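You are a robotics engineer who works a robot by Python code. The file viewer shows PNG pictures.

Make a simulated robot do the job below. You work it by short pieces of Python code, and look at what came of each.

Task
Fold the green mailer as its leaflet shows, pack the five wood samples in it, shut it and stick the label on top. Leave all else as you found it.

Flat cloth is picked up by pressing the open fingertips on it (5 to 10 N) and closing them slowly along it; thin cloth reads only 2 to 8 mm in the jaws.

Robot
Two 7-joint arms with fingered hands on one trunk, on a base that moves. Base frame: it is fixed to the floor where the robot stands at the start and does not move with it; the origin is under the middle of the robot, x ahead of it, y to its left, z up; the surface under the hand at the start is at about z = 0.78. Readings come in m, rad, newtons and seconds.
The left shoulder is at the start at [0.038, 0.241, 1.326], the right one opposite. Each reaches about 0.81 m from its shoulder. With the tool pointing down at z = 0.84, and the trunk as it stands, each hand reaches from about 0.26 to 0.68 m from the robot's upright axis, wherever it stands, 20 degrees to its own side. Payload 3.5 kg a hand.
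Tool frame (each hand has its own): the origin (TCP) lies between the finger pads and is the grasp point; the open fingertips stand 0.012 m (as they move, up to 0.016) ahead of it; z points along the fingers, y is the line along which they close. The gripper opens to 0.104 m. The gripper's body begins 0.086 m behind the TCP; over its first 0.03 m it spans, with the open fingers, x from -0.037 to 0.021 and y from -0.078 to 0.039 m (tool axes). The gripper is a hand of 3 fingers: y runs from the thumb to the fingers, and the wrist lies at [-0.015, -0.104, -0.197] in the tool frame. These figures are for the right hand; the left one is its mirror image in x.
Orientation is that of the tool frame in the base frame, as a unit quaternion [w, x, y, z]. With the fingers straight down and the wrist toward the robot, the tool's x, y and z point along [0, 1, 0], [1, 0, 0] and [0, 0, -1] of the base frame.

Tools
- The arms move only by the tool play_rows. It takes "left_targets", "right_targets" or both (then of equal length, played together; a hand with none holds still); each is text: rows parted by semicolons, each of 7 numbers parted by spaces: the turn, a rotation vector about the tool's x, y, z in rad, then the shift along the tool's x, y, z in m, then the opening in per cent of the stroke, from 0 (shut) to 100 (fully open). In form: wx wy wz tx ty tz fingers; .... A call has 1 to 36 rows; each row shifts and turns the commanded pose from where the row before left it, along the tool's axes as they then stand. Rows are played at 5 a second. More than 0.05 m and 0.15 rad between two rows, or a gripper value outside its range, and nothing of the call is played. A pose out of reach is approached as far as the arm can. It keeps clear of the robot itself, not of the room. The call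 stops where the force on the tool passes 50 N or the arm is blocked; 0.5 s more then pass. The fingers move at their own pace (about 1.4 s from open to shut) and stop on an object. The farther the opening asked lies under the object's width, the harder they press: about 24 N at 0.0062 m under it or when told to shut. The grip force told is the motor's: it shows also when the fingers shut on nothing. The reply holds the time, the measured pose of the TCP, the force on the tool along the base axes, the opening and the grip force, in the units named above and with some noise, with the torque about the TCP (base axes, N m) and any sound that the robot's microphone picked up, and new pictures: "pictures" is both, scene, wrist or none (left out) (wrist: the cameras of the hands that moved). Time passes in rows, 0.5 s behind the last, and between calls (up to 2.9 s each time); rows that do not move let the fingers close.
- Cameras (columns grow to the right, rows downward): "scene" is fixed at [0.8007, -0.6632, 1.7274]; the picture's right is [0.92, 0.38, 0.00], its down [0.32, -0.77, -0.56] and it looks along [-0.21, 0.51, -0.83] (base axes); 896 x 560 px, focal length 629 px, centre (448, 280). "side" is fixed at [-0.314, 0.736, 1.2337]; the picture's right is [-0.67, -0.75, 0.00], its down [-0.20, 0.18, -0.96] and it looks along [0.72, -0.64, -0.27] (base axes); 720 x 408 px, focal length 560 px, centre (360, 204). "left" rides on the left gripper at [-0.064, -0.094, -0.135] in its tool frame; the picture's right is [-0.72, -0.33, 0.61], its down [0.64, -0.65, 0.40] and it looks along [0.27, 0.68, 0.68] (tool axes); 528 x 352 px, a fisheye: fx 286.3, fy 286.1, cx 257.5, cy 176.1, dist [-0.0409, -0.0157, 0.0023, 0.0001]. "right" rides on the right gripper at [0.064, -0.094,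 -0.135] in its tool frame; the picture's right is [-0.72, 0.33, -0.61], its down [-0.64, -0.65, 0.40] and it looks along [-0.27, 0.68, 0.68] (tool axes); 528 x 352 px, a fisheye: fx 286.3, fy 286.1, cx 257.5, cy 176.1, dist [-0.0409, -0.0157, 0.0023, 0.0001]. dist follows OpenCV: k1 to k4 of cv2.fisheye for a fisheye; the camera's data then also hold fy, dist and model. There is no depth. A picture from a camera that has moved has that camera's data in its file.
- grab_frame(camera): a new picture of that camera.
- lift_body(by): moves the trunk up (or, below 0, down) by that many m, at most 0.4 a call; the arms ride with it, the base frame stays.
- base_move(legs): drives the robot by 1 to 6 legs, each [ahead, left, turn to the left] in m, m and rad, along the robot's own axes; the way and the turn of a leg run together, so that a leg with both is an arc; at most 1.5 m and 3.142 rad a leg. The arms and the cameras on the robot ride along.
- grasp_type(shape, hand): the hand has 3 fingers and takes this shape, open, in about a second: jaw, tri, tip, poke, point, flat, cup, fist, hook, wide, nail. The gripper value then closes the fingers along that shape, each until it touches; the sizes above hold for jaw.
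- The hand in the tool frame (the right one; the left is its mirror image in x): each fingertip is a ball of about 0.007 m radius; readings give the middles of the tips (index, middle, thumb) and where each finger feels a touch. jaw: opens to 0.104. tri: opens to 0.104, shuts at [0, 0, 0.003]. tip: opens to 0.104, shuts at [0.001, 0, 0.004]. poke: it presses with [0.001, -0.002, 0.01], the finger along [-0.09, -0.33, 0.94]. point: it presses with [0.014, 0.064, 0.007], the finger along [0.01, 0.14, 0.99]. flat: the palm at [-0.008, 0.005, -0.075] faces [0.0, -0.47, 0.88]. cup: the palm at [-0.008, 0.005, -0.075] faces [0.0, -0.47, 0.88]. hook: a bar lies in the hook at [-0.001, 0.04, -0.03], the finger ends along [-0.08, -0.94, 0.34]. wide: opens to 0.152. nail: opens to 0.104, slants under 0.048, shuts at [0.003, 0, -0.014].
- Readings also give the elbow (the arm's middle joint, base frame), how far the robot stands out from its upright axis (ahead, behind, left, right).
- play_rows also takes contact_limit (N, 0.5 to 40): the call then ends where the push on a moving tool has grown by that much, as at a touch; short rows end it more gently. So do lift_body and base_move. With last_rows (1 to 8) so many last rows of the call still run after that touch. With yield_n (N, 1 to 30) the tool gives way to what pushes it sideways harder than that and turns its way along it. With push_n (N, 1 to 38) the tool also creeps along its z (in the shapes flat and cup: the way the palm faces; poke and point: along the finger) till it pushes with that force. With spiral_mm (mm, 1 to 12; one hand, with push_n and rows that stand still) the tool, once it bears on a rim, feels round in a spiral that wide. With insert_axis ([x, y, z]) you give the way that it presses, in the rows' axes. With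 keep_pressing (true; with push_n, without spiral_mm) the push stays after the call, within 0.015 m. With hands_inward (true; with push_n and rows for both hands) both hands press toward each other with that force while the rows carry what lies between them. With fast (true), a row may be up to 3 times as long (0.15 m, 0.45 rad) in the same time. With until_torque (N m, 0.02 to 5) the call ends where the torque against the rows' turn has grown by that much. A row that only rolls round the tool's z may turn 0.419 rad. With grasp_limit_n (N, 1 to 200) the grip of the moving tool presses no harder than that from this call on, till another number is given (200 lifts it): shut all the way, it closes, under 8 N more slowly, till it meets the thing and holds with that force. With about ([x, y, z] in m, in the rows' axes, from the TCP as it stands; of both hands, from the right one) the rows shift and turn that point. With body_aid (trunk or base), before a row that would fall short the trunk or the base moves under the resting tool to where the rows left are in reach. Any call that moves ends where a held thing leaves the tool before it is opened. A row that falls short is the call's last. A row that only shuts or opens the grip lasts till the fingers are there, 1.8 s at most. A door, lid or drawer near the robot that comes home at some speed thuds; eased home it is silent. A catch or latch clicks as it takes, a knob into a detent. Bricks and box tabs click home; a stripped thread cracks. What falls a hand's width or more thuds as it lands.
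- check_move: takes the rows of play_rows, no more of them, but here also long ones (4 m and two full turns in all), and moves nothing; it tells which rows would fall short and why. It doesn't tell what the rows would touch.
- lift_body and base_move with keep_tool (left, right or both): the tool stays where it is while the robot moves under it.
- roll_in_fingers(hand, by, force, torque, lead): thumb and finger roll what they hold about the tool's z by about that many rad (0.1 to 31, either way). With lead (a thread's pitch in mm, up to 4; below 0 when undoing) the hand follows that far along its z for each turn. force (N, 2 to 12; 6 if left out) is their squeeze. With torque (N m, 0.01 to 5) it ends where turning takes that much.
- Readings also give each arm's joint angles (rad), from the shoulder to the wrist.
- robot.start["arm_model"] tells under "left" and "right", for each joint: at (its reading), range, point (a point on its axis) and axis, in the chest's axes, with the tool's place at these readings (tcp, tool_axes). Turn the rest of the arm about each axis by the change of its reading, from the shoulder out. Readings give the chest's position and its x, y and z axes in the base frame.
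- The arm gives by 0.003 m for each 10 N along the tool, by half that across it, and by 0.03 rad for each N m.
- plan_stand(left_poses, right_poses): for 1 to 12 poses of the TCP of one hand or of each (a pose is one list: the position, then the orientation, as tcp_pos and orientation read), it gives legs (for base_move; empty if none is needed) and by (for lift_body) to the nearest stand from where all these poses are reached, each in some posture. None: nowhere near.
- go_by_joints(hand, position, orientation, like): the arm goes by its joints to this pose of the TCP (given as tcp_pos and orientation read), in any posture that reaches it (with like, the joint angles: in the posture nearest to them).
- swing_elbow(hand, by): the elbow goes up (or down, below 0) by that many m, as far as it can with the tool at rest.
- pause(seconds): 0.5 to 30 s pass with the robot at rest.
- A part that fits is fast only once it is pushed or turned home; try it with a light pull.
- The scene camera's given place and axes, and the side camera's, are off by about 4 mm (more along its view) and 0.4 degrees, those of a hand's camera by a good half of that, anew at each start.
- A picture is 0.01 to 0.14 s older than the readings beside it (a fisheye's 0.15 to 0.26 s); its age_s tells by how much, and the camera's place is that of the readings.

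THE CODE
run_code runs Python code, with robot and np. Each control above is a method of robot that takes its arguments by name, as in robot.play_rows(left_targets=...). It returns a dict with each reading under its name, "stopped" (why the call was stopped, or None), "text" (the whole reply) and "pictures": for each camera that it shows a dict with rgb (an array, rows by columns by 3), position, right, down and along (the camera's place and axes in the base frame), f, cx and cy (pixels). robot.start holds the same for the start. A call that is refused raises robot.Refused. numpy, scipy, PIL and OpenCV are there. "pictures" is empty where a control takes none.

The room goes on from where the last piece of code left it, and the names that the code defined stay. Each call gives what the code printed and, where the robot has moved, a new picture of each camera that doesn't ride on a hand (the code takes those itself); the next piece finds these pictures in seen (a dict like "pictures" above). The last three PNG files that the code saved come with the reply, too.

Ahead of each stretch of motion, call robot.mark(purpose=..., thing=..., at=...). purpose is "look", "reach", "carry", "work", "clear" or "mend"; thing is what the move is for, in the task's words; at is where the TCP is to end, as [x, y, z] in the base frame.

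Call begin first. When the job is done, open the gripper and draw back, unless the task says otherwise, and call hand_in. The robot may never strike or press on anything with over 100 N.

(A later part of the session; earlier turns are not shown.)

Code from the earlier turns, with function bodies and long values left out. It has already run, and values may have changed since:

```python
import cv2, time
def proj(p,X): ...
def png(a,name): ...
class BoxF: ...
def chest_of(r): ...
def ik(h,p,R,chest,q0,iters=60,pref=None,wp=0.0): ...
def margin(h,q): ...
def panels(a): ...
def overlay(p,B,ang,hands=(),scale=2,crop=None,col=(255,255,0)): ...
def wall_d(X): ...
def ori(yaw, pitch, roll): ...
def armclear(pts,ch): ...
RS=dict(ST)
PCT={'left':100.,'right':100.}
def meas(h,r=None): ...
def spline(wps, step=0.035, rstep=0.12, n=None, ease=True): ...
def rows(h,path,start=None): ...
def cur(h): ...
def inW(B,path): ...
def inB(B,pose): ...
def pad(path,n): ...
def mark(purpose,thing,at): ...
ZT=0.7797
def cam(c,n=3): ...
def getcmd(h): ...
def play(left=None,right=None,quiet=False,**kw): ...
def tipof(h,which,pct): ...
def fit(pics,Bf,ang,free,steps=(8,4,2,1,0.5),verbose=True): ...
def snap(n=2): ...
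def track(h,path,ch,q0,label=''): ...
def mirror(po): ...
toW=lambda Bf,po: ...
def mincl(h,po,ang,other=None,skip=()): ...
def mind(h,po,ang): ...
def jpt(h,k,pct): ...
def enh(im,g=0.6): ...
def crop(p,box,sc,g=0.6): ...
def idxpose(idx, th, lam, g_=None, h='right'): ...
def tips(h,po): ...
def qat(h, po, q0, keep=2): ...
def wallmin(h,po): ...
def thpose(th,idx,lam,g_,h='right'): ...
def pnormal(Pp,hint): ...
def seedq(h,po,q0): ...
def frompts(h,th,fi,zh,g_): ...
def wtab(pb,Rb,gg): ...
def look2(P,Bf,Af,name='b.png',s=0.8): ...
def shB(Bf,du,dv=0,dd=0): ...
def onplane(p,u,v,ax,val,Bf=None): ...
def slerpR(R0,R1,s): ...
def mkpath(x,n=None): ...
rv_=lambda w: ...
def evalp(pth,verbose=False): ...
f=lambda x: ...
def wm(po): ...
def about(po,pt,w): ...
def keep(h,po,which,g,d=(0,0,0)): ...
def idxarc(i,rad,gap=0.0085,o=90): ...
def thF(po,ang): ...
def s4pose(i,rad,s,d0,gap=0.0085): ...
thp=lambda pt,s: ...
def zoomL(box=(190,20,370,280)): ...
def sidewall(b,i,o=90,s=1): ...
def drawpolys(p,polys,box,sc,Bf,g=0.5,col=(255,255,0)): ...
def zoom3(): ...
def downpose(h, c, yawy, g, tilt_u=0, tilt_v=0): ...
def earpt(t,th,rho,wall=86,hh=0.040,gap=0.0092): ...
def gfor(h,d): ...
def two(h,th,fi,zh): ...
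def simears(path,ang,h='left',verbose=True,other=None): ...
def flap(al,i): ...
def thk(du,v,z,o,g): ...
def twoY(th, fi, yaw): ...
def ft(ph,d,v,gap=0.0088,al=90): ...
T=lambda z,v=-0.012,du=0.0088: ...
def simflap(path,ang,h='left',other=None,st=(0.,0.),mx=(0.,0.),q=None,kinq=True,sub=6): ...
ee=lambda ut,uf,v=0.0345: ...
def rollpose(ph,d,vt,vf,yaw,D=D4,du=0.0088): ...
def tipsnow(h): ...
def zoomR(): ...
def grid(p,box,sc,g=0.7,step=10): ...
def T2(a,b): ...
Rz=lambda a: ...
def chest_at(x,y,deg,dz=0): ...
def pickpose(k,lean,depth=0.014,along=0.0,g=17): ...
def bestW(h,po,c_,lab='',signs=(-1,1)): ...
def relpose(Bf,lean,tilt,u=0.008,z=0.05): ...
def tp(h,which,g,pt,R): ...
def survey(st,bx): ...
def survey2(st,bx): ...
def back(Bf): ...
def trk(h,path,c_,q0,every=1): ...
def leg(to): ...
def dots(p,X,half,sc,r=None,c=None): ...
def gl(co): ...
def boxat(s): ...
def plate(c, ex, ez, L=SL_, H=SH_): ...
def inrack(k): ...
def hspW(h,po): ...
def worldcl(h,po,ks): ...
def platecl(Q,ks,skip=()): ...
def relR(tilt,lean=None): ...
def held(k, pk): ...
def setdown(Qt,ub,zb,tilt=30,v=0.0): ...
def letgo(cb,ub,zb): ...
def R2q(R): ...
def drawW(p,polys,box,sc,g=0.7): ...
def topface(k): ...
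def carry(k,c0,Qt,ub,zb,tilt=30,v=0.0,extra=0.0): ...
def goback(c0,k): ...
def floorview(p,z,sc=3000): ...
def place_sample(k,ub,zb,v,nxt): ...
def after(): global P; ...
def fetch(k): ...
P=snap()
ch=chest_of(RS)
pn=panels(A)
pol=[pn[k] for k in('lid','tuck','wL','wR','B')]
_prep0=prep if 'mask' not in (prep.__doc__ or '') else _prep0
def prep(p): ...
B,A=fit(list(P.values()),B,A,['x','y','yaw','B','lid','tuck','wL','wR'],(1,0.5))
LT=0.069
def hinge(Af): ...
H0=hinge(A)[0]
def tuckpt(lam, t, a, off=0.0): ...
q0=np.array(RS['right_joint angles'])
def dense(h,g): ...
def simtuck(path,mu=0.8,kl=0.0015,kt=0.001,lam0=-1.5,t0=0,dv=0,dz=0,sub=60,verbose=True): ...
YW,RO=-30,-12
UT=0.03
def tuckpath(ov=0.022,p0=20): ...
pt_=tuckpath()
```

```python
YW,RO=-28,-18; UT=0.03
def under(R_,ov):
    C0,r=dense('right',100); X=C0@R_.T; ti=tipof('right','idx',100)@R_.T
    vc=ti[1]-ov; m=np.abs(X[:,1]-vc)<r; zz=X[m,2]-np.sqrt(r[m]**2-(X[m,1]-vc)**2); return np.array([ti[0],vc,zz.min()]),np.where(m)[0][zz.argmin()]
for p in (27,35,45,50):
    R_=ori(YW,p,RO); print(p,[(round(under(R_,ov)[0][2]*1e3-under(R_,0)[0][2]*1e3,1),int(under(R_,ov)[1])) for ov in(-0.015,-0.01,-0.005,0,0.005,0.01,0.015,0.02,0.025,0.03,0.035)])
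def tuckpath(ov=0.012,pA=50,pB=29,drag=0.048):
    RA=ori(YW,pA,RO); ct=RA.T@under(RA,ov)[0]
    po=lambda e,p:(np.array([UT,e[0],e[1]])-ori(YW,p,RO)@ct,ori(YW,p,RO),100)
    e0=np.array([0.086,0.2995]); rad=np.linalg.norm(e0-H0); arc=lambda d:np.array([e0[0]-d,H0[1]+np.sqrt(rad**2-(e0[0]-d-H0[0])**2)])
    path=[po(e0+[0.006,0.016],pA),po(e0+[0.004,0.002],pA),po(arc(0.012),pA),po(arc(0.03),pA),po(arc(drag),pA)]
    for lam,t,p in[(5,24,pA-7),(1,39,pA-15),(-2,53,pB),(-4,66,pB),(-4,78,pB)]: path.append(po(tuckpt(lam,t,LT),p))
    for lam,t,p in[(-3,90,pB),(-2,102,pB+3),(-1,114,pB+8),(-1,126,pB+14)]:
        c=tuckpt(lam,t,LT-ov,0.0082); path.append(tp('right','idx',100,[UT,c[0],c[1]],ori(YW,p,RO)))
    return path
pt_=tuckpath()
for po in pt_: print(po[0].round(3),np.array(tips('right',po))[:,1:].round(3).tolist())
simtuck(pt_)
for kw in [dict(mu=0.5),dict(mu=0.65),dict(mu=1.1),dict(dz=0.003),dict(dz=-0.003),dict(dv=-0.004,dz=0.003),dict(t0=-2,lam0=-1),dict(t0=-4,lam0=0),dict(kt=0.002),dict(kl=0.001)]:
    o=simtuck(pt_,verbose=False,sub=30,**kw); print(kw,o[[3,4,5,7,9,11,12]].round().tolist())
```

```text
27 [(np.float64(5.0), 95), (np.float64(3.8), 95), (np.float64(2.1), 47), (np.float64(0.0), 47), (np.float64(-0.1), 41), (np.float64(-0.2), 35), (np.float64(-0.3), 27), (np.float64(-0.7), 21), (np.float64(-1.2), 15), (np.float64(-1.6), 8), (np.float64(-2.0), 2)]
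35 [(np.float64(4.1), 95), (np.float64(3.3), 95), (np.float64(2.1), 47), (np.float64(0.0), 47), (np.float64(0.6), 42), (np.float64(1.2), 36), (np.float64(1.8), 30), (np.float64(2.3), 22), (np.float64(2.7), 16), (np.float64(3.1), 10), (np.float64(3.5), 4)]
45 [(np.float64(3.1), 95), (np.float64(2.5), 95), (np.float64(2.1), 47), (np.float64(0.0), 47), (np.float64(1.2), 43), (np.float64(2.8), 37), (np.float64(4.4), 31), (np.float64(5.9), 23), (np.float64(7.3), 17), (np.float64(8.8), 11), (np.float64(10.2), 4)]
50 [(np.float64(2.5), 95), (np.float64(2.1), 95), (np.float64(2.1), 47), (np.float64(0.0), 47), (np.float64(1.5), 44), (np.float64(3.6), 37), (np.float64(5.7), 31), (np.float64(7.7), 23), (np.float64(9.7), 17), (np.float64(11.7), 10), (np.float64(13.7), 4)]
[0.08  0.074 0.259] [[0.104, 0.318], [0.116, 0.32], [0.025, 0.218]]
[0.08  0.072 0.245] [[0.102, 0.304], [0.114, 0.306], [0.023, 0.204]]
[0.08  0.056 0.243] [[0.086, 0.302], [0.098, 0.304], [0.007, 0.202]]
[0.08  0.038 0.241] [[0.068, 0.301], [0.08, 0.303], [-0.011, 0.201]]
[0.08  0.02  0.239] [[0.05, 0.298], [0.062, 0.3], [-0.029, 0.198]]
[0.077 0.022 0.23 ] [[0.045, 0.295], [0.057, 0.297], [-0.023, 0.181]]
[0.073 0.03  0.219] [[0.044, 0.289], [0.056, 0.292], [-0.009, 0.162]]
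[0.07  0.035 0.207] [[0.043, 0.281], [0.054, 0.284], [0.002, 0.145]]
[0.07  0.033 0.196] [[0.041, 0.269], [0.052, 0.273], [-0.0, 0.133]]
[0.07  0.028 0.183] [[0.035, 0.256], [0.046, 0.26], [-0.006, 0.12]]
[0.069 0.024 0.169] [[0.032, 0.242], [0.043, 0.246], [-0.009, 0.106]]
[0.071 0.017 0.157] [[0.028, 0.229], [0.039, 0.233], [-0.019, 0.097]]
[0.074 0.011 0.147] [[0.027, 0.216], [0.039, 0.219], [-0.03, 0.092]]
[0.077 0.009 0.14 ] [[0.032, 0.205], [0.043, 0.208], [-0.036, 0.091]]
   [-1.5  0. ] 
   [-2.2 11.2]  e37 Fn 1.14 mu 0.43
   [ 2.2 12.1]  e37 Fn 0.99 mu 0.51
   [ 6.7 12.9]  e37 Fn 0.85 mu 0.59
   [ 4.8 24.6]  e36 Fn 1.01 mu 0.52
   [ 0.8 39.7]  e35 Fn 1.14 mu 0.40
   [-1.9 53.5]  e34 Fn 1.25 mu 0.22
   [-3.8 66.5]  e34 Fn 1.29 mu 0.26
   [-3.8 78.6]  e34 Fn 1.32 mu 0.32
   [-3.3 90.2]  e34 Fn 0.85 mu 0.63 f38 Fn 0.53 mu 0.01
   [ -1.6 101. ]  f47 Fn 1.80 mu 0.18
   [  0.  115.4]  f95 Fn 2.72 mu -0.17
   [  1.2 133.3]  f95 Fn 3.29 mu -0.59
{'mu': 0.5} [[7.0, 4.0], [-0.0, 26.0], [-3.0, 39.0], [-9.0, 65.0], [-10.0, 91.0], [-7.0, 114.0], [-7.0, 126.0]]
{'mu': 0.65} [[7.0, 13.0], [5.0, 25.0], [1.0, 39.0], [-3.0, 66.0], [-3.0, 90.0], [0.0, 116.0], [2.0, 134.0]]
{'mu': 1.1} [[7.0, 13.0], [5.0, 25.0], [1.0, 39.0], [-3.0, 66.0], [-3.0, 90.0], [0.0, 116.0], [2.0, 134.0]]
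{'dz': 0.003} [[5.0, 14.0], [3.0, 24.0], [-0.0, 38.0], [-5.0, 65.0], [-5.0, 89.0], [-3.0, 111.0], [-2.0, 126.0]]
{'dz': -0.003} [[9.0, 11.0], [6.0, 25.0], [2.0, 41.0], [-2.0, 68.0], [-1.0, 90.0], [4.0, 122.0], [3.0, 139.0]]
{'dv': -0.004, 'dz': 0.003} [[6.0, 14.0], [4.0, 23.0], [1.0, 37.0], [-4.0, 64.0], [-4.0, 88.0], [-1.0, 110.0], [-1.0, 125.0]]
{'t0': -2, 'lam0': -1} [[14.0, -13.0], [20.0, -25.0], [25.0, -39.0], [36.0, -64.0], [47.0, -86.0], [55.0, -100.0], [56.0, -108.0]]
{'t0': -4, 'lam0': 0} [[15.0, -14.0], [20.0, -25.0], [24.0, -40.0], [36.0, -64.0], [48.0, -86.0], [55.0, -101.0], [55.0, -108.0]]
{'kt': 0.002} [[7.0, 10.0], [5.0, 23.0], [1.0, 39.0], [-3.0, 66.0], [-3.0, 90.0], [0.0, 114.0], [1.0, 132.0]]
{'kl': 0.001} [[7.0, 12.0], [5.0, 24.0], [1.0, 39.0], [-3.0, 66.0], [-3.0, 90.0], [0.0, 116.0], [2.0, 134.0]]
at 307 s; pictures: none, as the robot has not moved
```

```python
def tuckpath(ov=0.013,pA=50,pB=29,drag=0.056):
    RA=ori(YW,pA,RO); ct=RA.T@under(RA,ov)[0]
    po=lambda e,p:(np.array([UT,e[0],e[1]])-ori(YW,p,RO)@ct,ori(YW,p,RO),100)
    e0=np.array([0.086,0.2995]); rad=np.linalg.norm(e0-H0); arc=lambda d:np.array([e0[0]-d,H0[1]+np.sqrt(rad**2-(e0[0]-d-H0[0])**2)])
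    path=[po(e0+[0.022,0.012],pA),po(e0+[0.019,-0.002],pA),po(arc(0.0)-[0,0.002],pA),po(arc(0.02)-[0,0.0013],pA),po(arc(0.04)-[0,0.0006],pA),po(arc(drag),pA)]
    for lam,t,p in[(7,24,pA-7),(2,39,pA-15),(-1,53,pB),(-3,66,pB),(-4,78,pB)]: path.append(po(tuckpt(lam,t,LT),p))
    for lam,t,p in[(-3,90,pB),(-2,102,pB+3),(-1,113,pB+8),(-1,122,pB+12)]:
        c=tuckpt(lam,t,LT-ov,0.0082); path.append(tp('right','idx',100,[UT,c[0],c[1]],ori(YW,p,RO)))
    return path
pt_=tuckpath(); simtuck(pt_)
for kw in [dict(mu=0.5),dict(dz=0.003),dict(dz=-0.003),dict(dv=-0.004,dz=0.003),dict(t0=-2,lam0=-1),dict(t0=-2,lam0=-1,dz=-0.003),dict(t0=-4,lam0=0),dict(kt=0.002)]:
    o=simtuck(pt_,verbose=False,sub=30,**kw); print(kw,o[[2,4,5,7,9,12,13]].round().tolist())
# the left hand: out of the box to its waiting place off the left wing
WY,WP,WG=-30,45,65
cl=inB(B,cur('left')); Lw=mirror(tp('right','idx',WG,[0.205,0.065,0.165],ori(WY,WP,0)))
print(Lw[0])
pl=spline([cl,(np.array([-0.075,-0.008,0.132]),slerpR(cl[1],Lw[1],0.15),42),(np.array([-0.16,-0.005,0.148]),slerpR(cl[1],Lw[1],0.6),55),Lw],step=0.03)
cr=inB(B,cur('right'))
pr=spline([cr,tp('right','idx',70,[0.135,0.02,0.30],ori(-42,60,-8)),tp('right','idx',95,[0.055,0.095,0.338],ori(YW-3,52,RO+2)),pt_[0],pt_[1]],step=0.03)
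n=max(len(pl),len(pr)); print(len(pl),len(pr)); pl=pad(pl,n); pr=pad(pr,n)
A.update(B=88.5,lid=0,tuck=0)
for a,b in zip(pl,pr): print(mincl('left',a,A,b),'|',mincl('right',b,A),'|',worldcl('left',toW(B,a),[]))
trk('left',inW(B,pl),ch,RS['left_joint angles'],3); q=trk('right',inW(B,pr),ch,RS['right_joint angles'],3); trk('right',inW(B,pt_[2:]),ch,q,2)
```

```text
[-1.5  0. ] 
   [-0.2  1. ]  e25 Fn 0.68 mu 0.40
   [3.9 2.5]  e29 Fn 0.41 mu 0.42
   [7.2 6.6]  e32 Fn 0.67 mu 0.51
   [11.1  6.7]  e34 Fn 0.47 mu 0.62
   [ 8. 22.]  e32 Fn 0.96 mu 0.51
   [ 3. 38.]  e31 Fn 1.12 mu 0.40
   [ 0.1 52.5]  e30 Fn 1.20 mu 0.33
   [-1.8 65.6]  e29 Fn 1.28 mu 0.28
   [-2.7 77.7]  e29 Fn 1.31 mu 0.32
   [-2.2 89.2]  e29 Fn 0.83 mu 0.64 f33 Fn 0.55 mu 0.02
   [ -0.5 100.4]  f47 Fn 1.93 mu 0.16
   [  1.1 114.6]  f95 Fn 2.96 mu -0.19
   [  1.9 128.8]  f95 Fn 3.46 mu -0.50
{'mu': 0.5} [[1.0, 5.0], [2.0, 1.0], [3.0, 5.0], [17.0, 18.0], [20.0, 33.0], [34.0, 4.0], [34.0, 3.0]]
{'dz': 0.003} [[3.0, 0.0], [10.0, 6.0], [7.0, 20.0], [-1.0, 50.0], [-4.0, 76.0], [-1.0, 110.0], [-1.0, 122.0]]
{'dz': -0.003} [[4.0, 5.0], [9.0, 10.0], [6.0, 29.0], [-0.0, 56.0], [-3.0, 80.0], [2.0, 119.0], [3.0, 135.0]]
{'dv': -0.004, 'dz': 0.003} [[1.0, 5.0], [7.0, 6.0], [5.0, 15.0], [-3.0, 47.0], [-8.0, 75.0], [-6.0, 109.0], [-6.0, 118.0]]
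{'t0': -2, 'lam0': -1} [[5.0, -0.0], [12.0, 3.0], [8.0, 21.0], [0.0, 52.0], [-2.0, 77.0], [1.0, 115.0], [2.0, 129.0]]
{'t0': -2, 'lam0': -1, 'dz': -0.003} [[6.0, 0.0], [14.0, 2.0], [10.0, 22.0], [1.0, 54.0], [-1.0, 79.0], [4.0, 122.0], [-1.0, 128.0]]
{'t0': -4, 'lam0': 0} [[7.0, -10.0], [13.0, -0.0], [21.0, -22.0], [31.0, -53.0], [42.0, -76.0], [54.0, -101.0], [55.0, -107.0]]
{'kt': 0.002} [[4.0, 2.0], [10.0, 9.0], [7.0, 23.0], [-0.0, 52.0], [-3.0, 78.0], [1.0, 113.0], [1.0, 126.0]]
[-0.231   0.0326  0.1276]
12 13
th3-iL 38 th3-bL 38 th2-oL 43 | idx3-oR 120 idx3-bR 120 idx3-F 122 | th3-leaflet 173
th3-iL 30 th3-bL 30 th3-oL 35 | mid2-wR 126 idx3-bR 136 idx3-oR 136 | th3-leaflet 180
th3-iL 27 th3-bL 27 th3-oL 29 | mid3-wR 114 mid2-lid 132 mid2-tuck 134 | th3-leaflet 187
th3-bL 31 th3-oL 31 th3-iL 33 | mid3-wR 102 mid2-tuck 113 mid3-lid 116 | mid3-leaflet 189
th3-bL 41 th3-oL 41 th3-iL 46 | mid3-tuck 92 mid3-wR 93 mid3-lid 97 | mid3-leaflet 186
mid3-lid 54 mid3-wL 55 th3-bL 56 | mid3-tuck 64 mid3-lid 83 mid3-wR 87 | mid3-leaflet 183
mid3-wL 49 mid3-lid 50 mid2-tuck 67 | mid3-tuck 39 mid3-lid 78 mid3-wR 84 | mid3-leaflet 183
mid3-wL 41 mid3-lid 53 mid2-tuck 71 | mid3-tuck 18 mid3-lid 82 mid3-wR 90 | mid3-leaflet 180
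mid3-wL 30 idx3-lid 60 mid2-tuck 79 | idx3-tuck 21 th3-wR 75 idx3-lid 91 | mid3-leaflet 172
mid3-wL 19 idx3-lid 66 mid2-tuck 90 | idx3-tuck 30 th3-wR 62 th3-lid 72 | mid3-leaflet 163
idx3-wL 20 idx3-lid 75 th3-table 85 | idx3-tuck 29 th3-wR 43 th3-lid 51 | mid3-leaflet 153
idx3-wL 22 th3-table 77 idx3-lid 86 | idx2-tuck 19 th3-wR 32 th2-lid 38 | mid3-leaflet 144
idx3-wL 22 th3-table 77 idx3-lid 86 | idx2-tuck 2 th3-wR 35 th2-lid 41 | mid3-leaflet 144
   0 [ 0.88  0.27 -0.99  1.57  0.93 -0.85 -0.38] e 0.0000 m 0.67 body 0.14 [0.28 0.23 1.01]
   3 [ 0.7   0.43 -0.88  1.9   0.67 -0.84 -0.1 ] e 0.0000 m 0.62 body 0.13 [0.24 0.28 0.99]
   6 [ 0.34  0.48 -0.65  2.14  0.23 -0.76  0.18] e 0.0000 m 0.37 body 0.09 [0.15 0.3  0.95]
   9 [ 0.06  0.36 -0.44  2.16 -0.07 -0.59  0.32] e 0.0000 m 0.35 body 0.07 [0.08 0.28 0.93]
   12 [-0.03  0.26 -0.33  2.1  -0.18 -0.47  0.36] e 0.0000 m 0.41 body 0.06 [0.05 0.25 0.92]
   0 [ 1.07  1.4  -1.15  1.74 -0.91  0.74  2.07] e 0.0000 m 0.77 body 0.31 [ 0.09 -0.59  1.18]
   3 [ 1.17  1.27 -1.07  1.6  -0.86  0.87  2.04] e 0.0000 m 0.91 body 0.31 [ 0.13 -0.58  1.17]
   6 [ 1.23  1.06 -1.03  1.43 -0.83  0.89  1.95] e 0.0000 m 1.05 body 0.29 [ 0.18 -0.56  1.15]
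   9 [ 1.25  0.92 -1.08  1.49 -0.96  0.61  2.03] e 0.0000 m 0.97 body 0.27 [ 0.22 -0.53  1.14]
   12 [ 1.16  0.82 -1.07  1.43 -0.98  0.51  1.93] e 0.0000 m 1.07 body 0.26 [ 0.23 -0.51  1.11]
   0 [ 1.13  0.88 -1.08  1.53 -0.98  0.47  1.96] e 0.0000 m 0.99 body 0.26 [ 0.21 -0.52  1.11]
   2 [ 1.08  1.01 -1.08  1.71 -0.98  0.4   1.99] e 0.0000 m 0.81 body 0.27 [ 0.18 -0.55  1.12]
   4 [ 0.81  0.99 -0.86  1.74 -0.8   0.38  1.68] e 0.0000 m 0.77 body 0.26 [ 0.16 -0.54  1.08]
   6 [ 0.53  0.71 -0.51  1.56 -0.63  0.56  1.21] e 0.0002 m 0.95 body 0.22 [ 0.15 -0.49  1.01]
   8 [ 0.49  0.68 -0.49  1.51 -0.63  0.61  1.14] e 0.0000 m 1.00 body 0.21 [ 0.14 -0.48  0.99]
   10 [ 0.46  0.69 -0.5   1.51 -0.64  0.61  1.14] e 0.0000 m 1.00 body 0.21 [ 0.13 -0.48  0.99]
   12 [ 0.54  0.82 -0.66  1.57 -0.72  0.5   1.33] e 0.0001 m 0.94 body 0.24 [ 0.14 -0.51  1.02]
at 307 s; pictures: none, as the robot has not moved
```

```python
def wingpt(lam,w,s,d,off=0.0,sg=1):  # point on the right wing: s along the lid, d from the crease, off on its outer side
    l,ww=np.radians(lam),np.radians(w); e=np.array([0,-np.sin(l),np.cos(l)]); n=np.array([0,-np.cos(l),-np.sin(l)]); U=np.array([sg,0,0.])
    return np.array([sg*0.113,H0[0],H0[1]])+s*e+d*(np.cos(ww)*U+np.sin(ww)*n)+off*(np.sin(ww)*U-np.cos(ww)*n)
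def side(R_,ov,g):  # the index's inner side, ov behind its tip (seen from above)
    C0,r=dense('right',g); X=C0@R_.T; ti=tipof('right','idx',g)@R_.T
    vc=ti[1]-ov; m=np.abs(X[:,1]-vc)<r; uu=X[m,0]-np.sqrt(r[m]**2-(X[m,1]-vc)**2); i=np.where(m)[0][uu.argmin()]; return np.array([uu.min(),vc,X[i,2]]),i
for yw,p,g in[(-30,45,65),(-30,35,65),(-30,45,80)]:
    R_=ori(yw,p,0); print(yw,p,g,[(float(round((side(R_,ov,g)[0][0]-side(R_,0,g)[0][0])*1e3,1)),int(side(R_,ov,g)[1])) for ov in(-0.005,0,0.005,0.01,0.015,0.02,0.025,0.03,0.035)])
for pend,yend in[(45,-30),(70,-30),(70,-40)]:
    w=[Lw]+[mirror(tp('right','idx',WG,x,ori(y,p,0))) for x,y,p in[([0.186,0.09,0.175],-30,45),([0.17,0.05,0.175],-30,45),([0.117,0.025,0.18],-30,48),([0.118,-0.025,0.125],yend,pend)]]
    q=np.array(RS['left_joint angles']); q=track('left',inW(B,pl),ch,q,'wait')
    for i in range(1,len(w)): q=track('left',inW(B,spline(w[i-1:i+1],step=0.02,ease=False)),ch,q,'  %d'%i)
    pth=pl+spline(w,step=0.035,ease=False); print(len(pth)); print(robot.check_move(left_targets=rows('left',inW(B,pth)))['text'])
```

```text
-30 45 65 [(2.1, 47), (0.0, 47), (0.5, 41), (1.0, 35), (1.5, 27), (3.0, 24), (4.9, 18), (6.7, 12), (8.6, 6)]
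-30 35 65 [(2.1, 47), (0.0, 47), (0.6, 42), (1.4, 36), (2.1, 30), (3.3, 26), (5.2, 20), (7.2, 15), (9.1, 9)]
-30 45 80 [(2.1, 47), (0.0, 47), (0.6, 42), (1.3, 36), (2.0, 30), (3.3, 25), (5.3, 19), (7.2, 14), (9.2, 8)]
wait err 0.000 margin 0.34 wall 1.07 body 0.08 elbow z 0.94 q [ 0.07  0.47 -0.52  2.1  -0.47 -0.55  0.84]
  1 err 0.000 margin 0.44 wall 1.16 body 0.09 elbow z 0.94 q [ 0.19  0.44 -0.56  2.04 -0.42 -0.59  0.82]
  2 err 0.000 margin 0.39 wall 1.16 body 0.07 elbow z 0.94 q [ 0.31  0.59 -0.87  2.12 -0.66 -0.81  1.18]
  3 err 0.000 margin 0.39 wall 1.16 body 0.06 elbow z 0.97 q [ 0.74  0.56 -1.37  2.12 -0.6  -1.19  1.39]
  4 err 0.000 margin 0.42 wall 1.15 body 0.02 elbow z 0.99 q [ 0.78  0.52 -1.7   2.01 -0.86 -1.34  1.67]
19
every row is in reach
left fingertips at the last pose, as now bent (base frame): [[0.447, -0.069, 0.888], [0.453, -0.052, 0.888], [0.403, -0.048, 0.841]]
wait err 0.000 margin 0.34 wall 1.07 body 0.08 elbow z 0.94 q [ 0.07  0.47 -0.52  2.1  -0.47 -0.55  0.84]
  1 err 0.000 margin 0.44 wall 1.16 body 0.09 elbow z 0.94 q [ 0.19  0.44 -0.56  2.04 -0.42 -0.59  0.82]
  2 err 0.000 margin 0.39 wall 1.16 body 0.07 elbow z 0.94 q [ 0.31  0.59 -0.87  2.12 -0.66 -0.81  1.18]
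  3 err 0.000 margin 0.39 wall 1.16 body 0.06 elbow z 0.97 q [ 0.74  0.56 -1.37  2.12 -0.6  -1.19  1.39]
  4 err 0.000 margin 0.30 wall 1.14 body 0.04 elbow z 1.02 q [ 0.89  0.5  -1.48  2.21 -0.14 -1.47  1.32]
21
every row is in reach
left fingertips at the last pose, as now bent (base frame): [[0.441, -0.068, 0.895], [0.447, -0.05, 0.895], [0.383, -0.041, 0.873]]
wait err 0.000 margin 0.34 wall 1.07 body 0.08 elbow z 0.94 q [ 0.07  0.47 -0.52  2.1  -0.47 -0.55  0.84]
  1 err 0.000 margin 0.44 wall 1.16 body 0.09 elbow z 0.94 q [ 0.19  0.44 -0.56  2.04 -0.42 -0.59  0.82]
  2 err 0.000 margin 0.39 wall 1.16 body 0.07 elbow z 0.94 q [ 0.31  0.59 -0.87  2.12 -0.66 -0.81  1.18]
  3 err 0.000 margin 0.39 wall 1.16 body 0.06 elbow z 0.97 q [ 0.74  0.56 -1.37  2.12 -0.6  -1.19  1.39]
  4 err 0.000 margin 0.29 wall 1.17 body 0.06 elbow z 1.02 q [ 0.98  0.63 -1.53  2.23 -0.05 -1.23  1.28]
21
every row is in reach
left fingertips at the last pose, as now bent (base frame): [[0.443, -0.064, 0.896], [0.451, -0.048, 0.896], [0.39, -0.028, 0.874]]
at 307 s; pictures: scene, side
```

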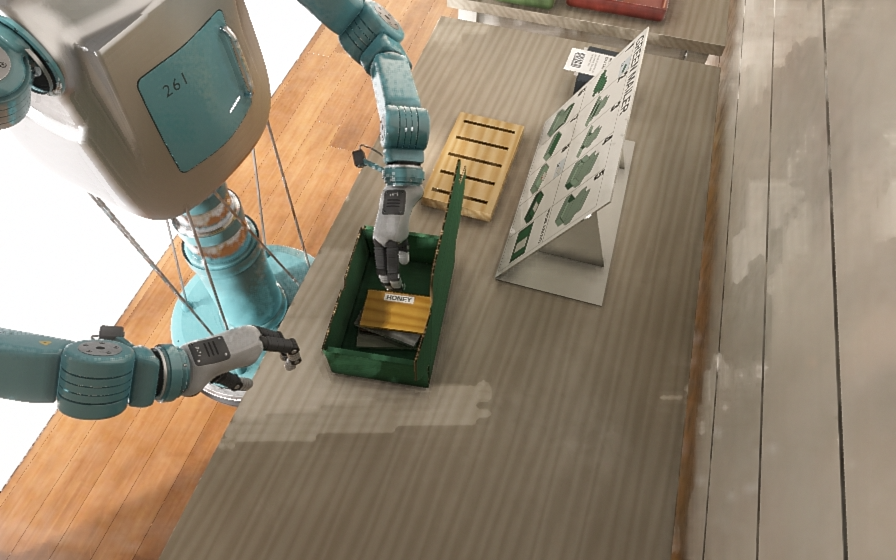

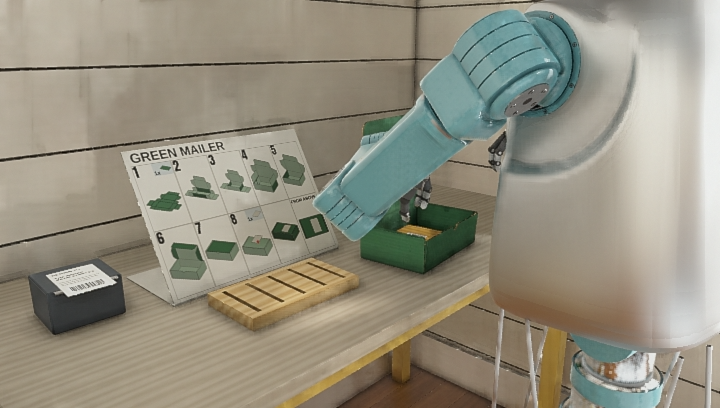

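```python
pr=spline([cr,tp('right','idx',70,[0.135,0.02,0.30],ori(-42,60,-8)),tp('right','idx',95,[0.055,0.095,0.34],ori(YW-3,52,RO+2)),pt_[0]],step=0.03)
pl=pl[:12]; n=max(len(pl),len(pr)); pl=pad(pl,n); pr=pad(pr,n)
print([round(mind('right',b,A)*1e3) for b in pr])
ck=robot.check_move(left_targets=rows('left',inW(B,pl)),right_targets=rows('right',inW(B,pr)))['text']; print(ck)
mark('reach','tuck flap of the green mailer',toW(B,pr[-1])[0])
if ck.startswith('every'):
    r=play(inW(B,pl),inW(B,pr)); ch=chest_of(RS); P=snap()
    def hov(c,box,sc,hs=('right',),Af=None,g=0.8):
        im=overlay(P[c],B,Af or A,[(h,*meas(h),PCT[h]) for h in hs],sc,box); return enh(im,g)
    png(np.concatenate([overlay(P['left'],B,A,[],2),overlay(P['right'],B,A,[],2)],0),'a.png')
    png(np.concatenate([crop(P['side'],(350,80,470,200),7,0.8),hov('side',(350,80,470,200),7)],1),'b.png')
```

```text
[119, 127, 115, 103, 93, 69, 45, 24, 21, 28, 32, 26, 17]
every row is in reach
left fingertips at the last pose, as now bent (base frame): [[0.517, 0.034, 0.928], [0.523, 0.051, 0.928], [0.474, 0.056, 0.881]]
right fingertips at the last pose, as now bent (base frame): [[0.624, -0.217, 1.048], [0.638, -0.227, 1.051], [0.606, -0.264, 1.012]]
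t 310.6 stopped: None
  left p [0.4937 0.0488 0.906 ] dcmd mm [-0.8 -0.2 -1.3] drot [-0.003  0.002 -0.004] F [-0.5, 0.4, 0.9] T [0.04, -0.01, -0.01] w 0.0975 0.1
     q [-0.03, 0.25, -0.325, 2.094, -0.159, -0.457, 0.342] elbow [0.049, 0.2495, 0.9192] wall 1.12
  right p [ 0.6166 -0.2422  1.0346] dcmd mm [0.8 1.6 0.6] drot [0.002 0.002 0.002] F [-0.2, -0.1, 1.1] T [-0.02, -0.01, -0.02] w 0.1514 0.0
     q [1.189, 0.806, -1.073, 1.419, -0.99, 0.524, 1.963] elbow [0.2319, -0.5079, 1.1184] wall 0.35
at 311 s; pictures: scene, side, a.png, b.png
```

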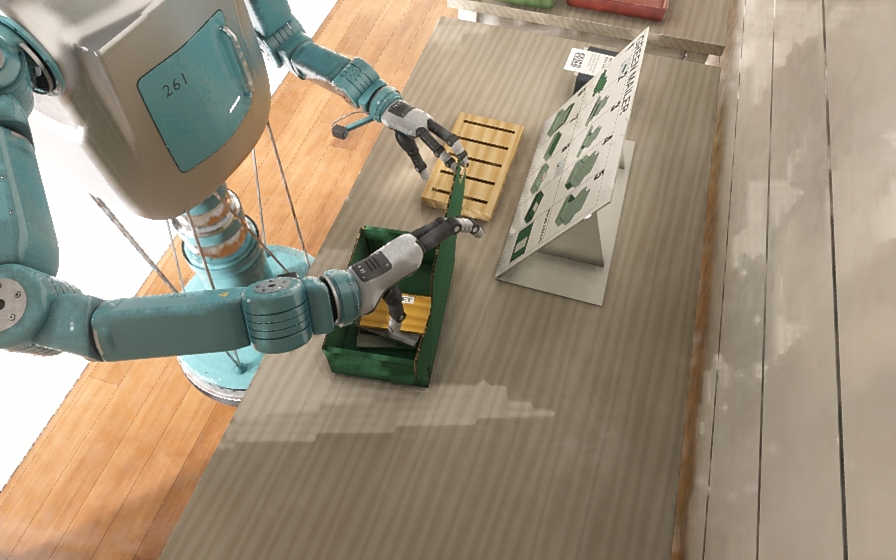

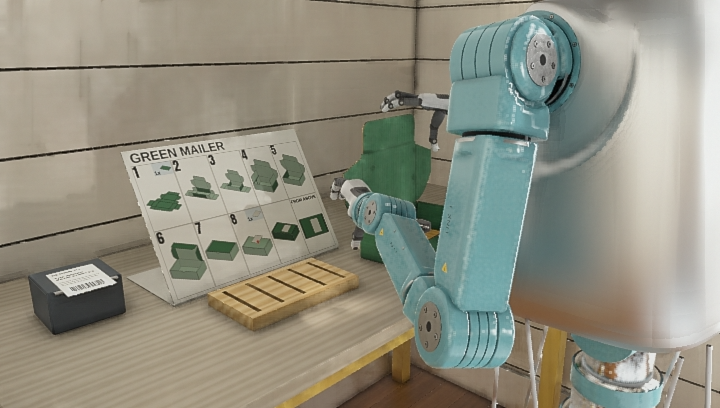

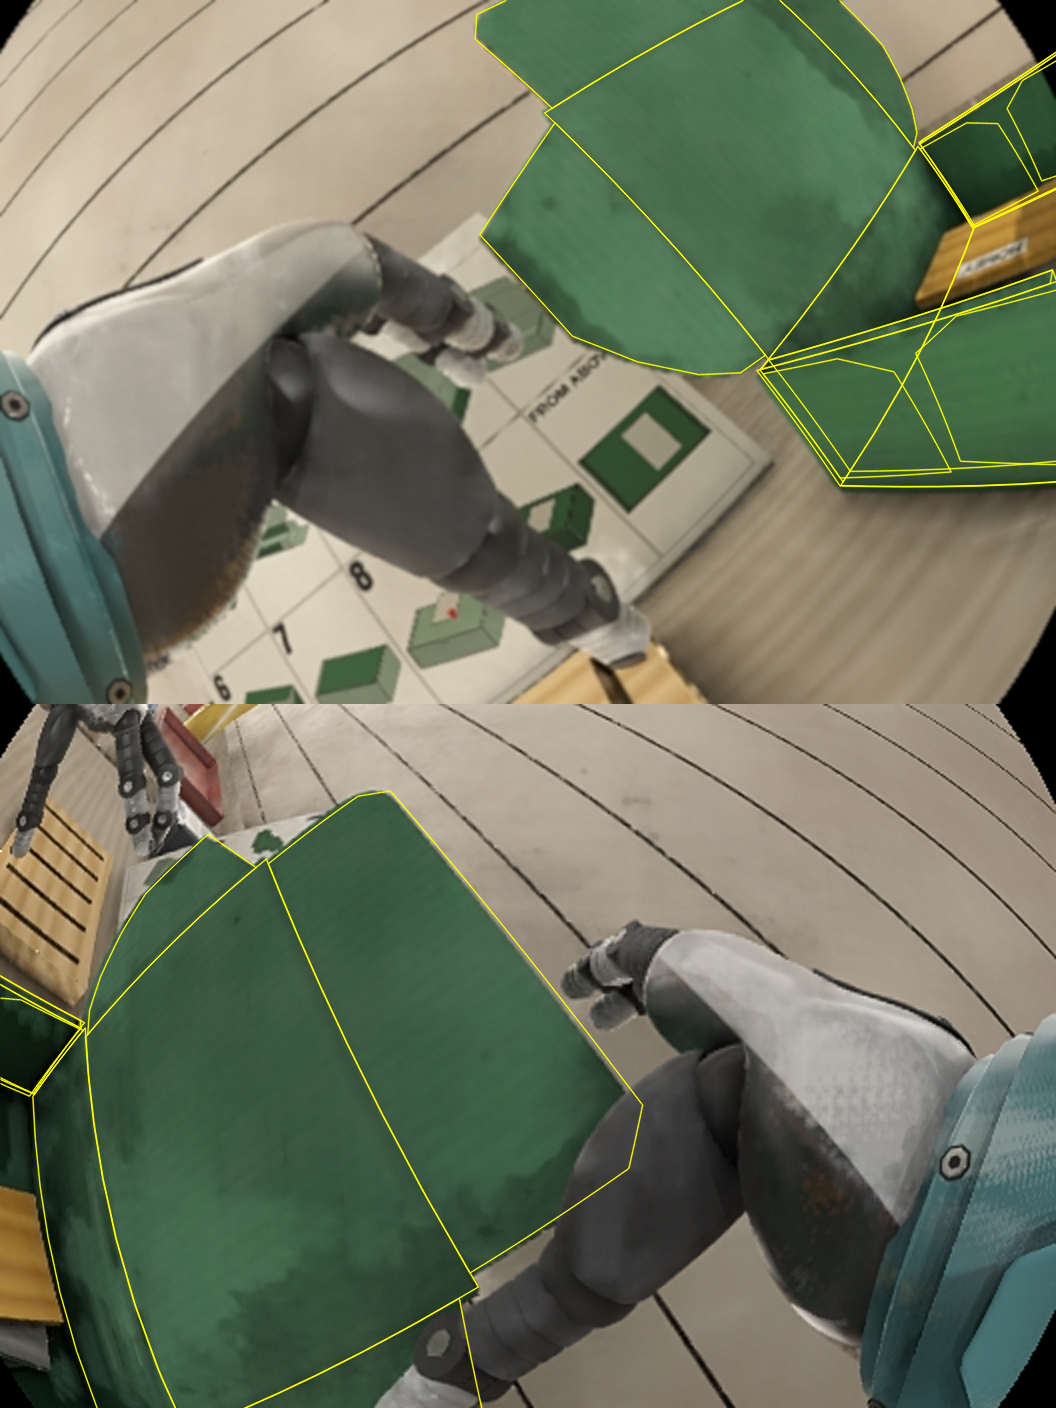

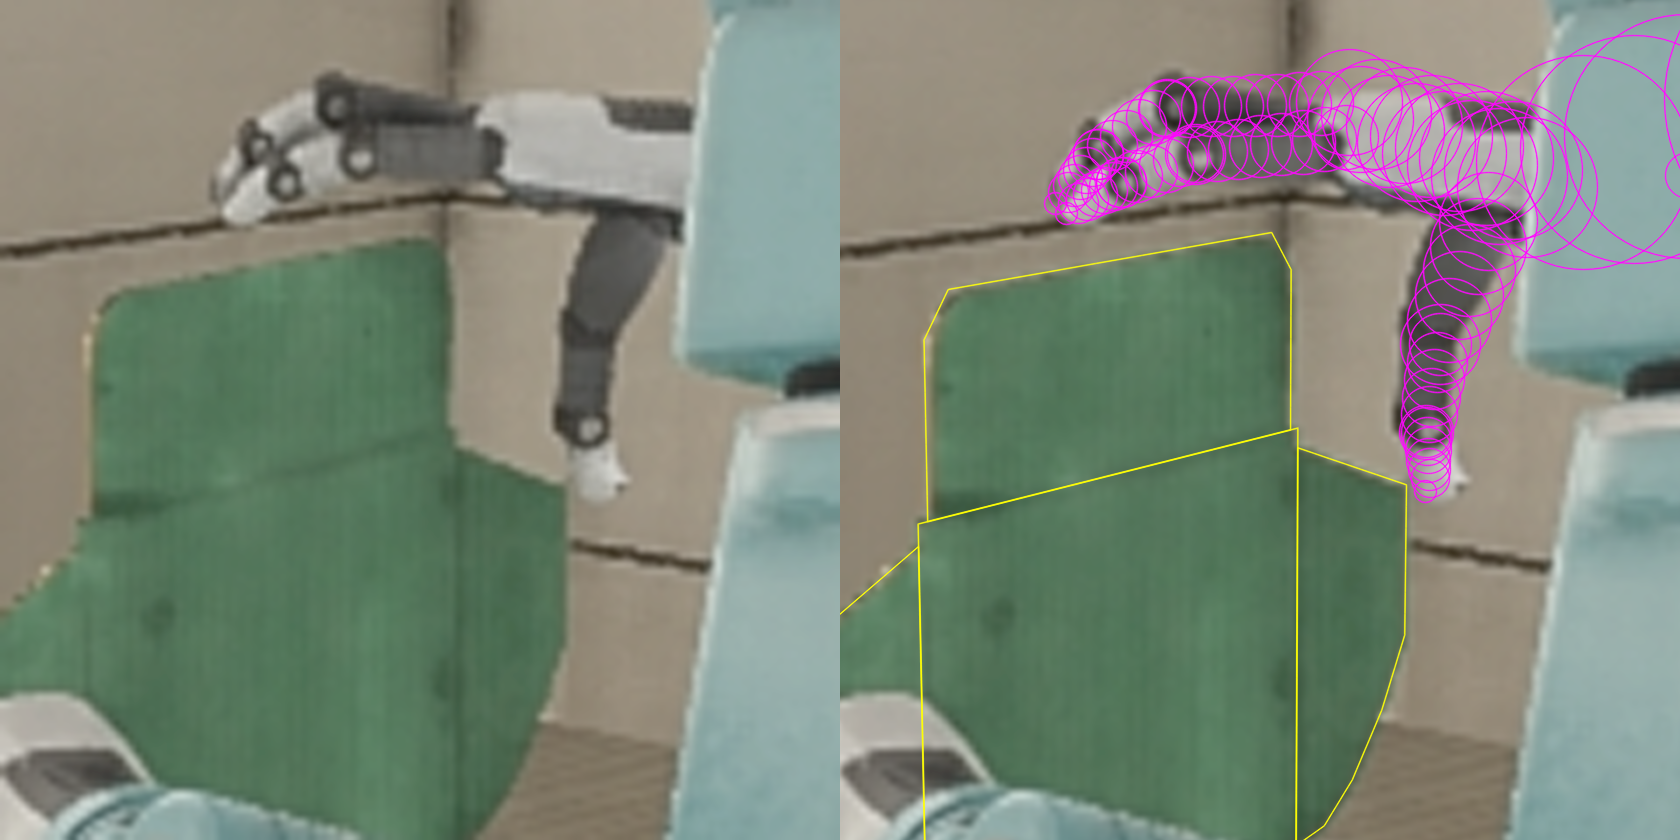

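```python
B_,A=fit(list(P.values()),B,A,['lid','tuck','wL','wR'],(2,1,0.5))
mark('work','tuck flap of the green mailer',toW(B,pt_[-1])[0])
r=play(None,inW(B,pt_[1:6])); P=snap()
B_,A1=fit(list(P.values()),B,dict(A,lid=11,tuck=5),['lid','tuck','wL','wR','B'],(4,2,1,0.5))
png(np.concatenate([overlay(P['left'],B,A1,[],2),overlay(P['right'],B,A1,[],2)],0),'a.png')
png(np.concatenate([crop(P['side'],(350,80,470,200),7,0.8),hov('side',(350,80,470,200),7,Af=A1)],1),'b.png')
```

```text
fit [ 0.5098 -0.1837] 11.8 shift mm 0.0 0.0 {'B': 88.5, 'wR': 4.0, 'F': 84, 'eFR': 92, 'eBR': 91, 'oR': 90, 'iR': 180, 'lid': 0, 'tuck': -1, 'wL': 3.0, 'eBL': 90, 'eFL': 90, 'oL': 90, 'iL': 180} cost 1915
t 312.0 stopped: None
  left p [0.4936 0.0487 0.906 ] dcmd mm [-0.9 -0.3 -1.3] drot [-0.001 -0.001 -0.002] F [-0.8, -0.5, -0.4] T [0.02, 0.0, 0.0] w 0.0975 0.0
     q [-0.03, 0.25, -0.325, 2.093, -0.159, -0.457, 0.342] elbow [0.049, 0.2495, 0.9192] wall 1.12
  right p [ 0.5399 -0.2596  1.0163] dcmd mm [ 0.4  0.1 -0. ] drot [ 0.003  0.003 -0.002] F [1.1, 0.3, 0.0] T [0.06, 0.02, -0.06] w 0.1517 0.1
     q [1.038, 1.052, -1.068, 1.763, -0.97, 0.377, 1.983] elbow [0.1692, -0.5539, 1.1215] wall 0.31
  * right_touch : [[0.0096, 0.0772, -0.0174], None, None]
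     rel [array([ 4.4, -5.3, -2.7]), None, None]
fit [ 0.5098 -0.1837] 11.8 shift mm 0.0 0.0 {'B': 88.5, 'wR': 5.0, 'F': 84, 'eFR': 92, 'eBR': 91, 'oR': 90, 'iR': 180, 'lid': 13, 'tuck': 1, 'wL': 3.0, 'eBL': 90, 'eFL': 90, 'oL': 90, 'iL': 180} cost 2101
at 312 s; pictures: scene, side, a.png, b.png
```

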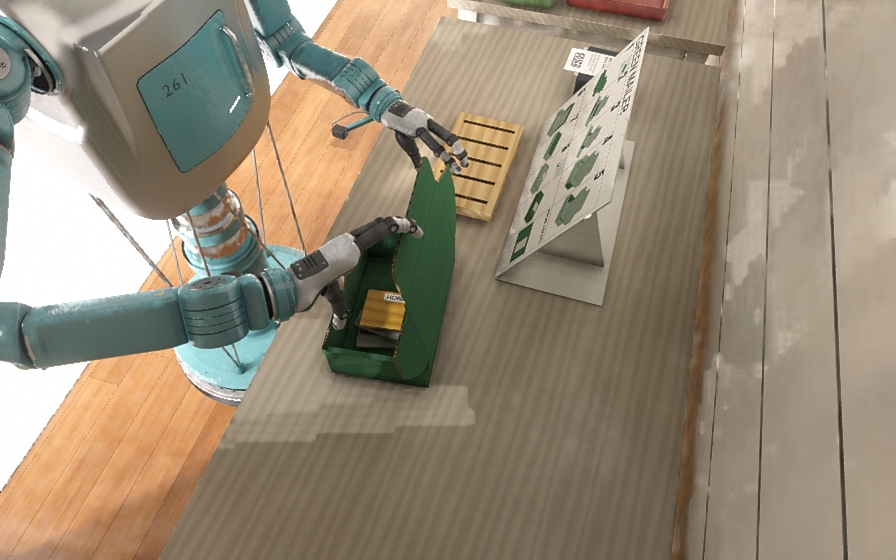

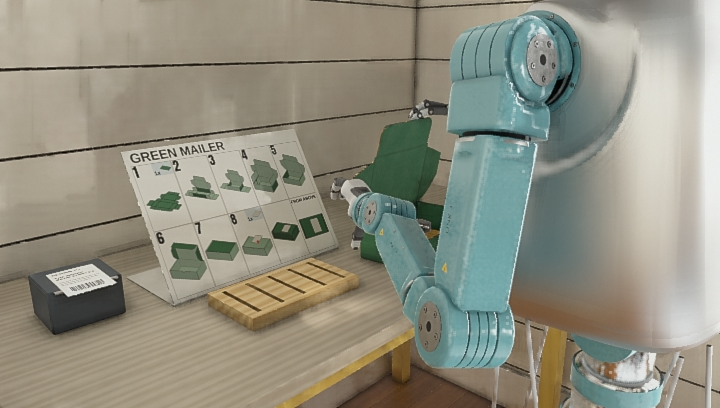

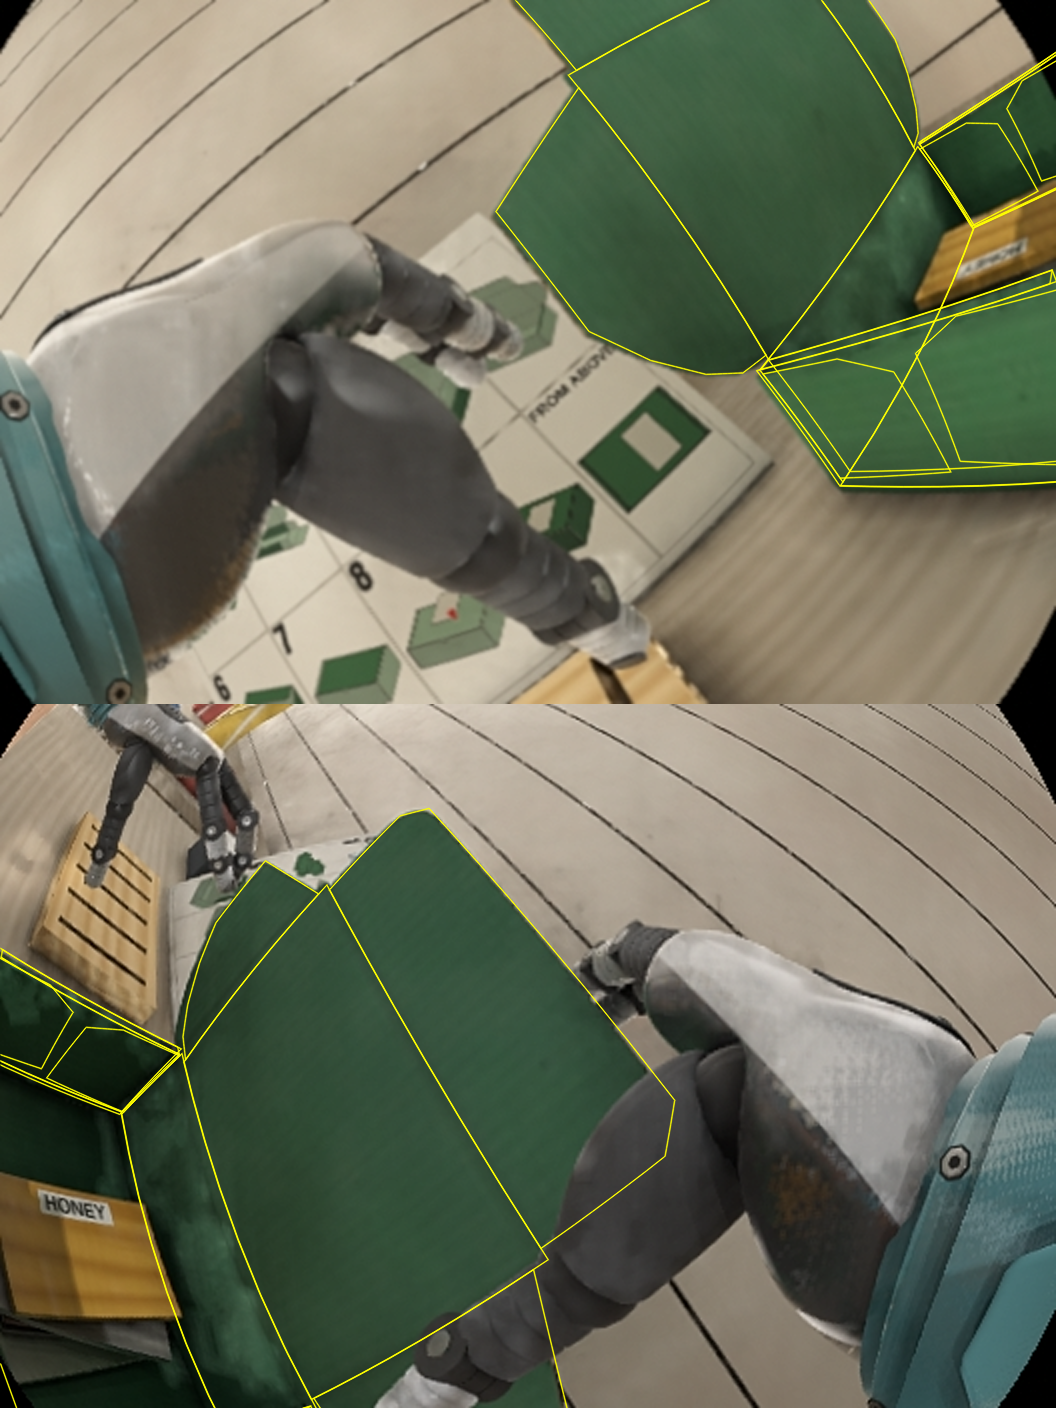

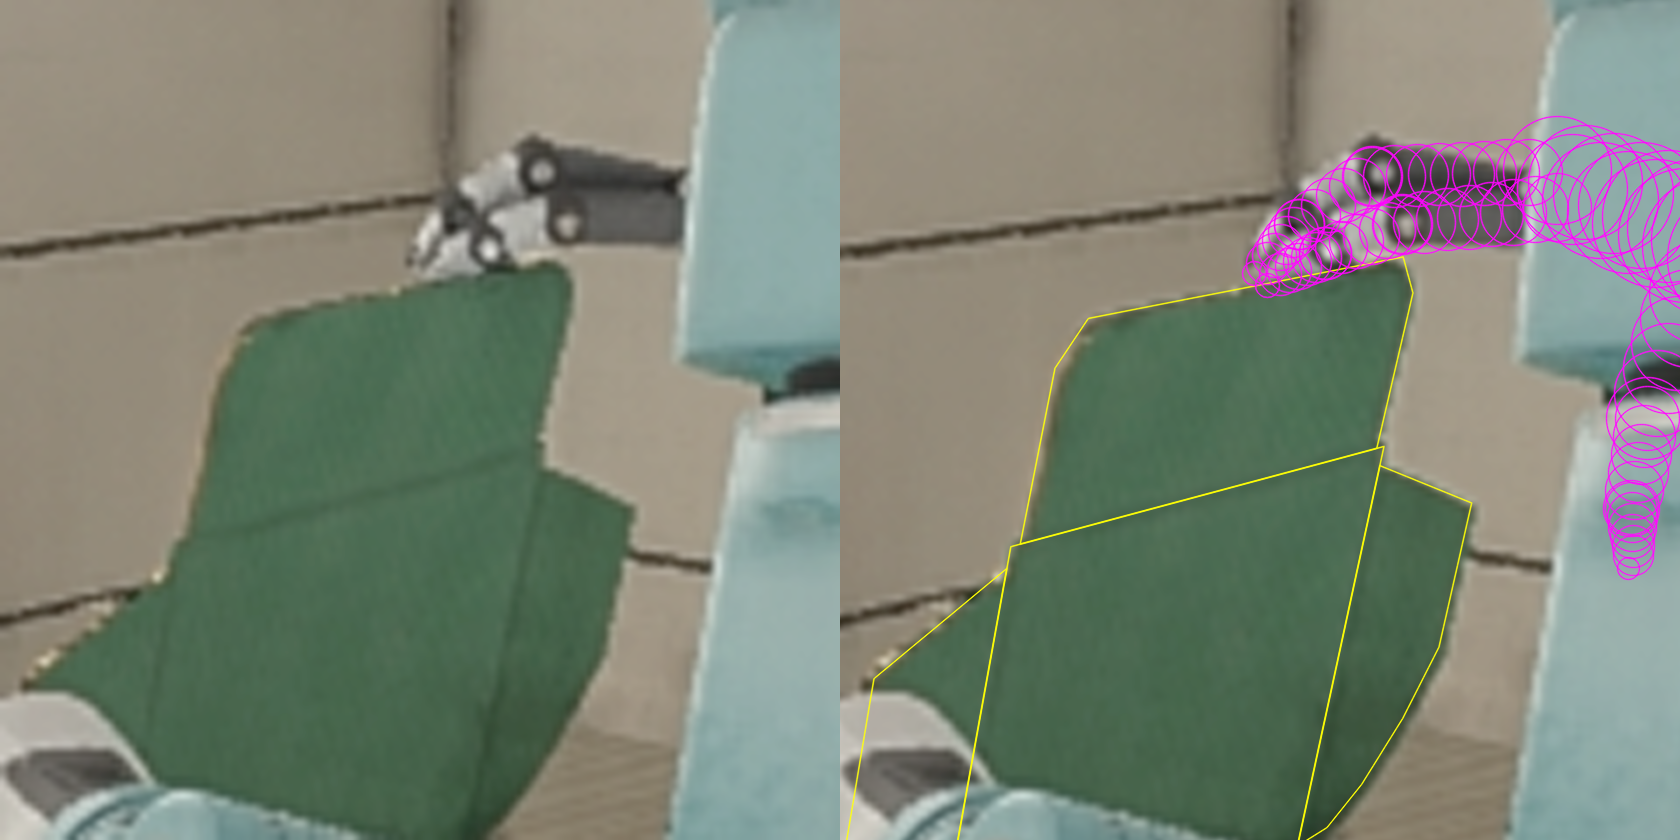

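```python
def edgeoff(p,X0,X1,outd,n=14,half=0.006):
    # offset (m, along outd) of the green/background edge from the model's line
    G=prep(p)[0]; out=[]
    for s in np.linspace(0,1,n):
        o=np.linspace(-half,half,61); X=B.W(X0+(X1-X0)*s+o[:,None]*outd); uv=proj(p,X).astype(np.float32)
        if uv.min()<2 or uv[:,0].max()>G.shape[1]-2 or uv[:,1].max()>G.shape[0]-2: continue
        g=cv2.remap(G,uv[None,:,0],uv[None,:,1],cv2.INTER_LINEAR)[0]; hi,lo=g[:6].mean(),g[-6:].mean()
        if abs(hi-lo)>0.4: out.append((s,np.sign(1)*(((g-lo)/(hi-lo)).clip(0,1).mean()*2*half-half)))
    return np.array(out)
Ps={c:cam(c,6) for c in('left','right','scene','side')}
pn=panels(A1); T=pn['tuck']; nrm_=np.cross(T[1]-T[0],T[2]-T[1]); nrm_/=np.linalg.norm(nrm_); print(nrm_)
for c in Ps:
    for nm,a,b in[('tuckL',T[0],T[5]),('tuckR',T[1],T[2]),('wingL',pn['wL'][4],pn['wL'][5]),('wingR',pn['wR'][4],pn['wR'][5])]:
        e=edgeoff(Ps[c],a+(b-a)*0.12,a+(b-a)*0.9,nrm_,half=0.012)
        if len(e)>6:
            k=np.polyfit(e[:,0],e[:,1],1); print(c,nm,len(e),'off mm %.1f  slope deg %.1f  rms %.2f'%(k[1]*1e3+k[0]*500,np.degrees(k[0]/(0.78*np.linalg.norm(b-a))),np.std(e[:,1]-np.polyval(k,e[:,0]))*1e3))
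```

```text
[ 0.     -0.9763 -0.2164]
left tuckL 8 off mm -0.5  slope deg 2.2  rms 0.16
left wingL 14 off mm -3.6  slope deg -2.1  rms 0.38
left wingR 7 off mm -2.6  slope deg -1.2  rms 0.09
right tuckL 14 off mm 1.0  slope deg -0.8  rms 0.31
right wingL 14 off mm 1.9  slope deg -3.2  rms 1.59
scene tuckL 10 off mm 1.4  slope deg -1.8  rms 0.09
scene tuckR 8 off mm -3.0  slope deg -2.2  rms 0.27
scene wingL 8 off mm -1.5  slope deg -2.6  rms 0.23
side tuckL 14 off mm 4.1  slope deg 1.3  rms 0.25
side tuckR 14 off mm -0.1  slope deg 0.9  rms 0.09
side wingR 14 off mm 1.5  slope deg 0.0  rms 0.41
at 312 s; pictures: none, as the robot has not moved
```

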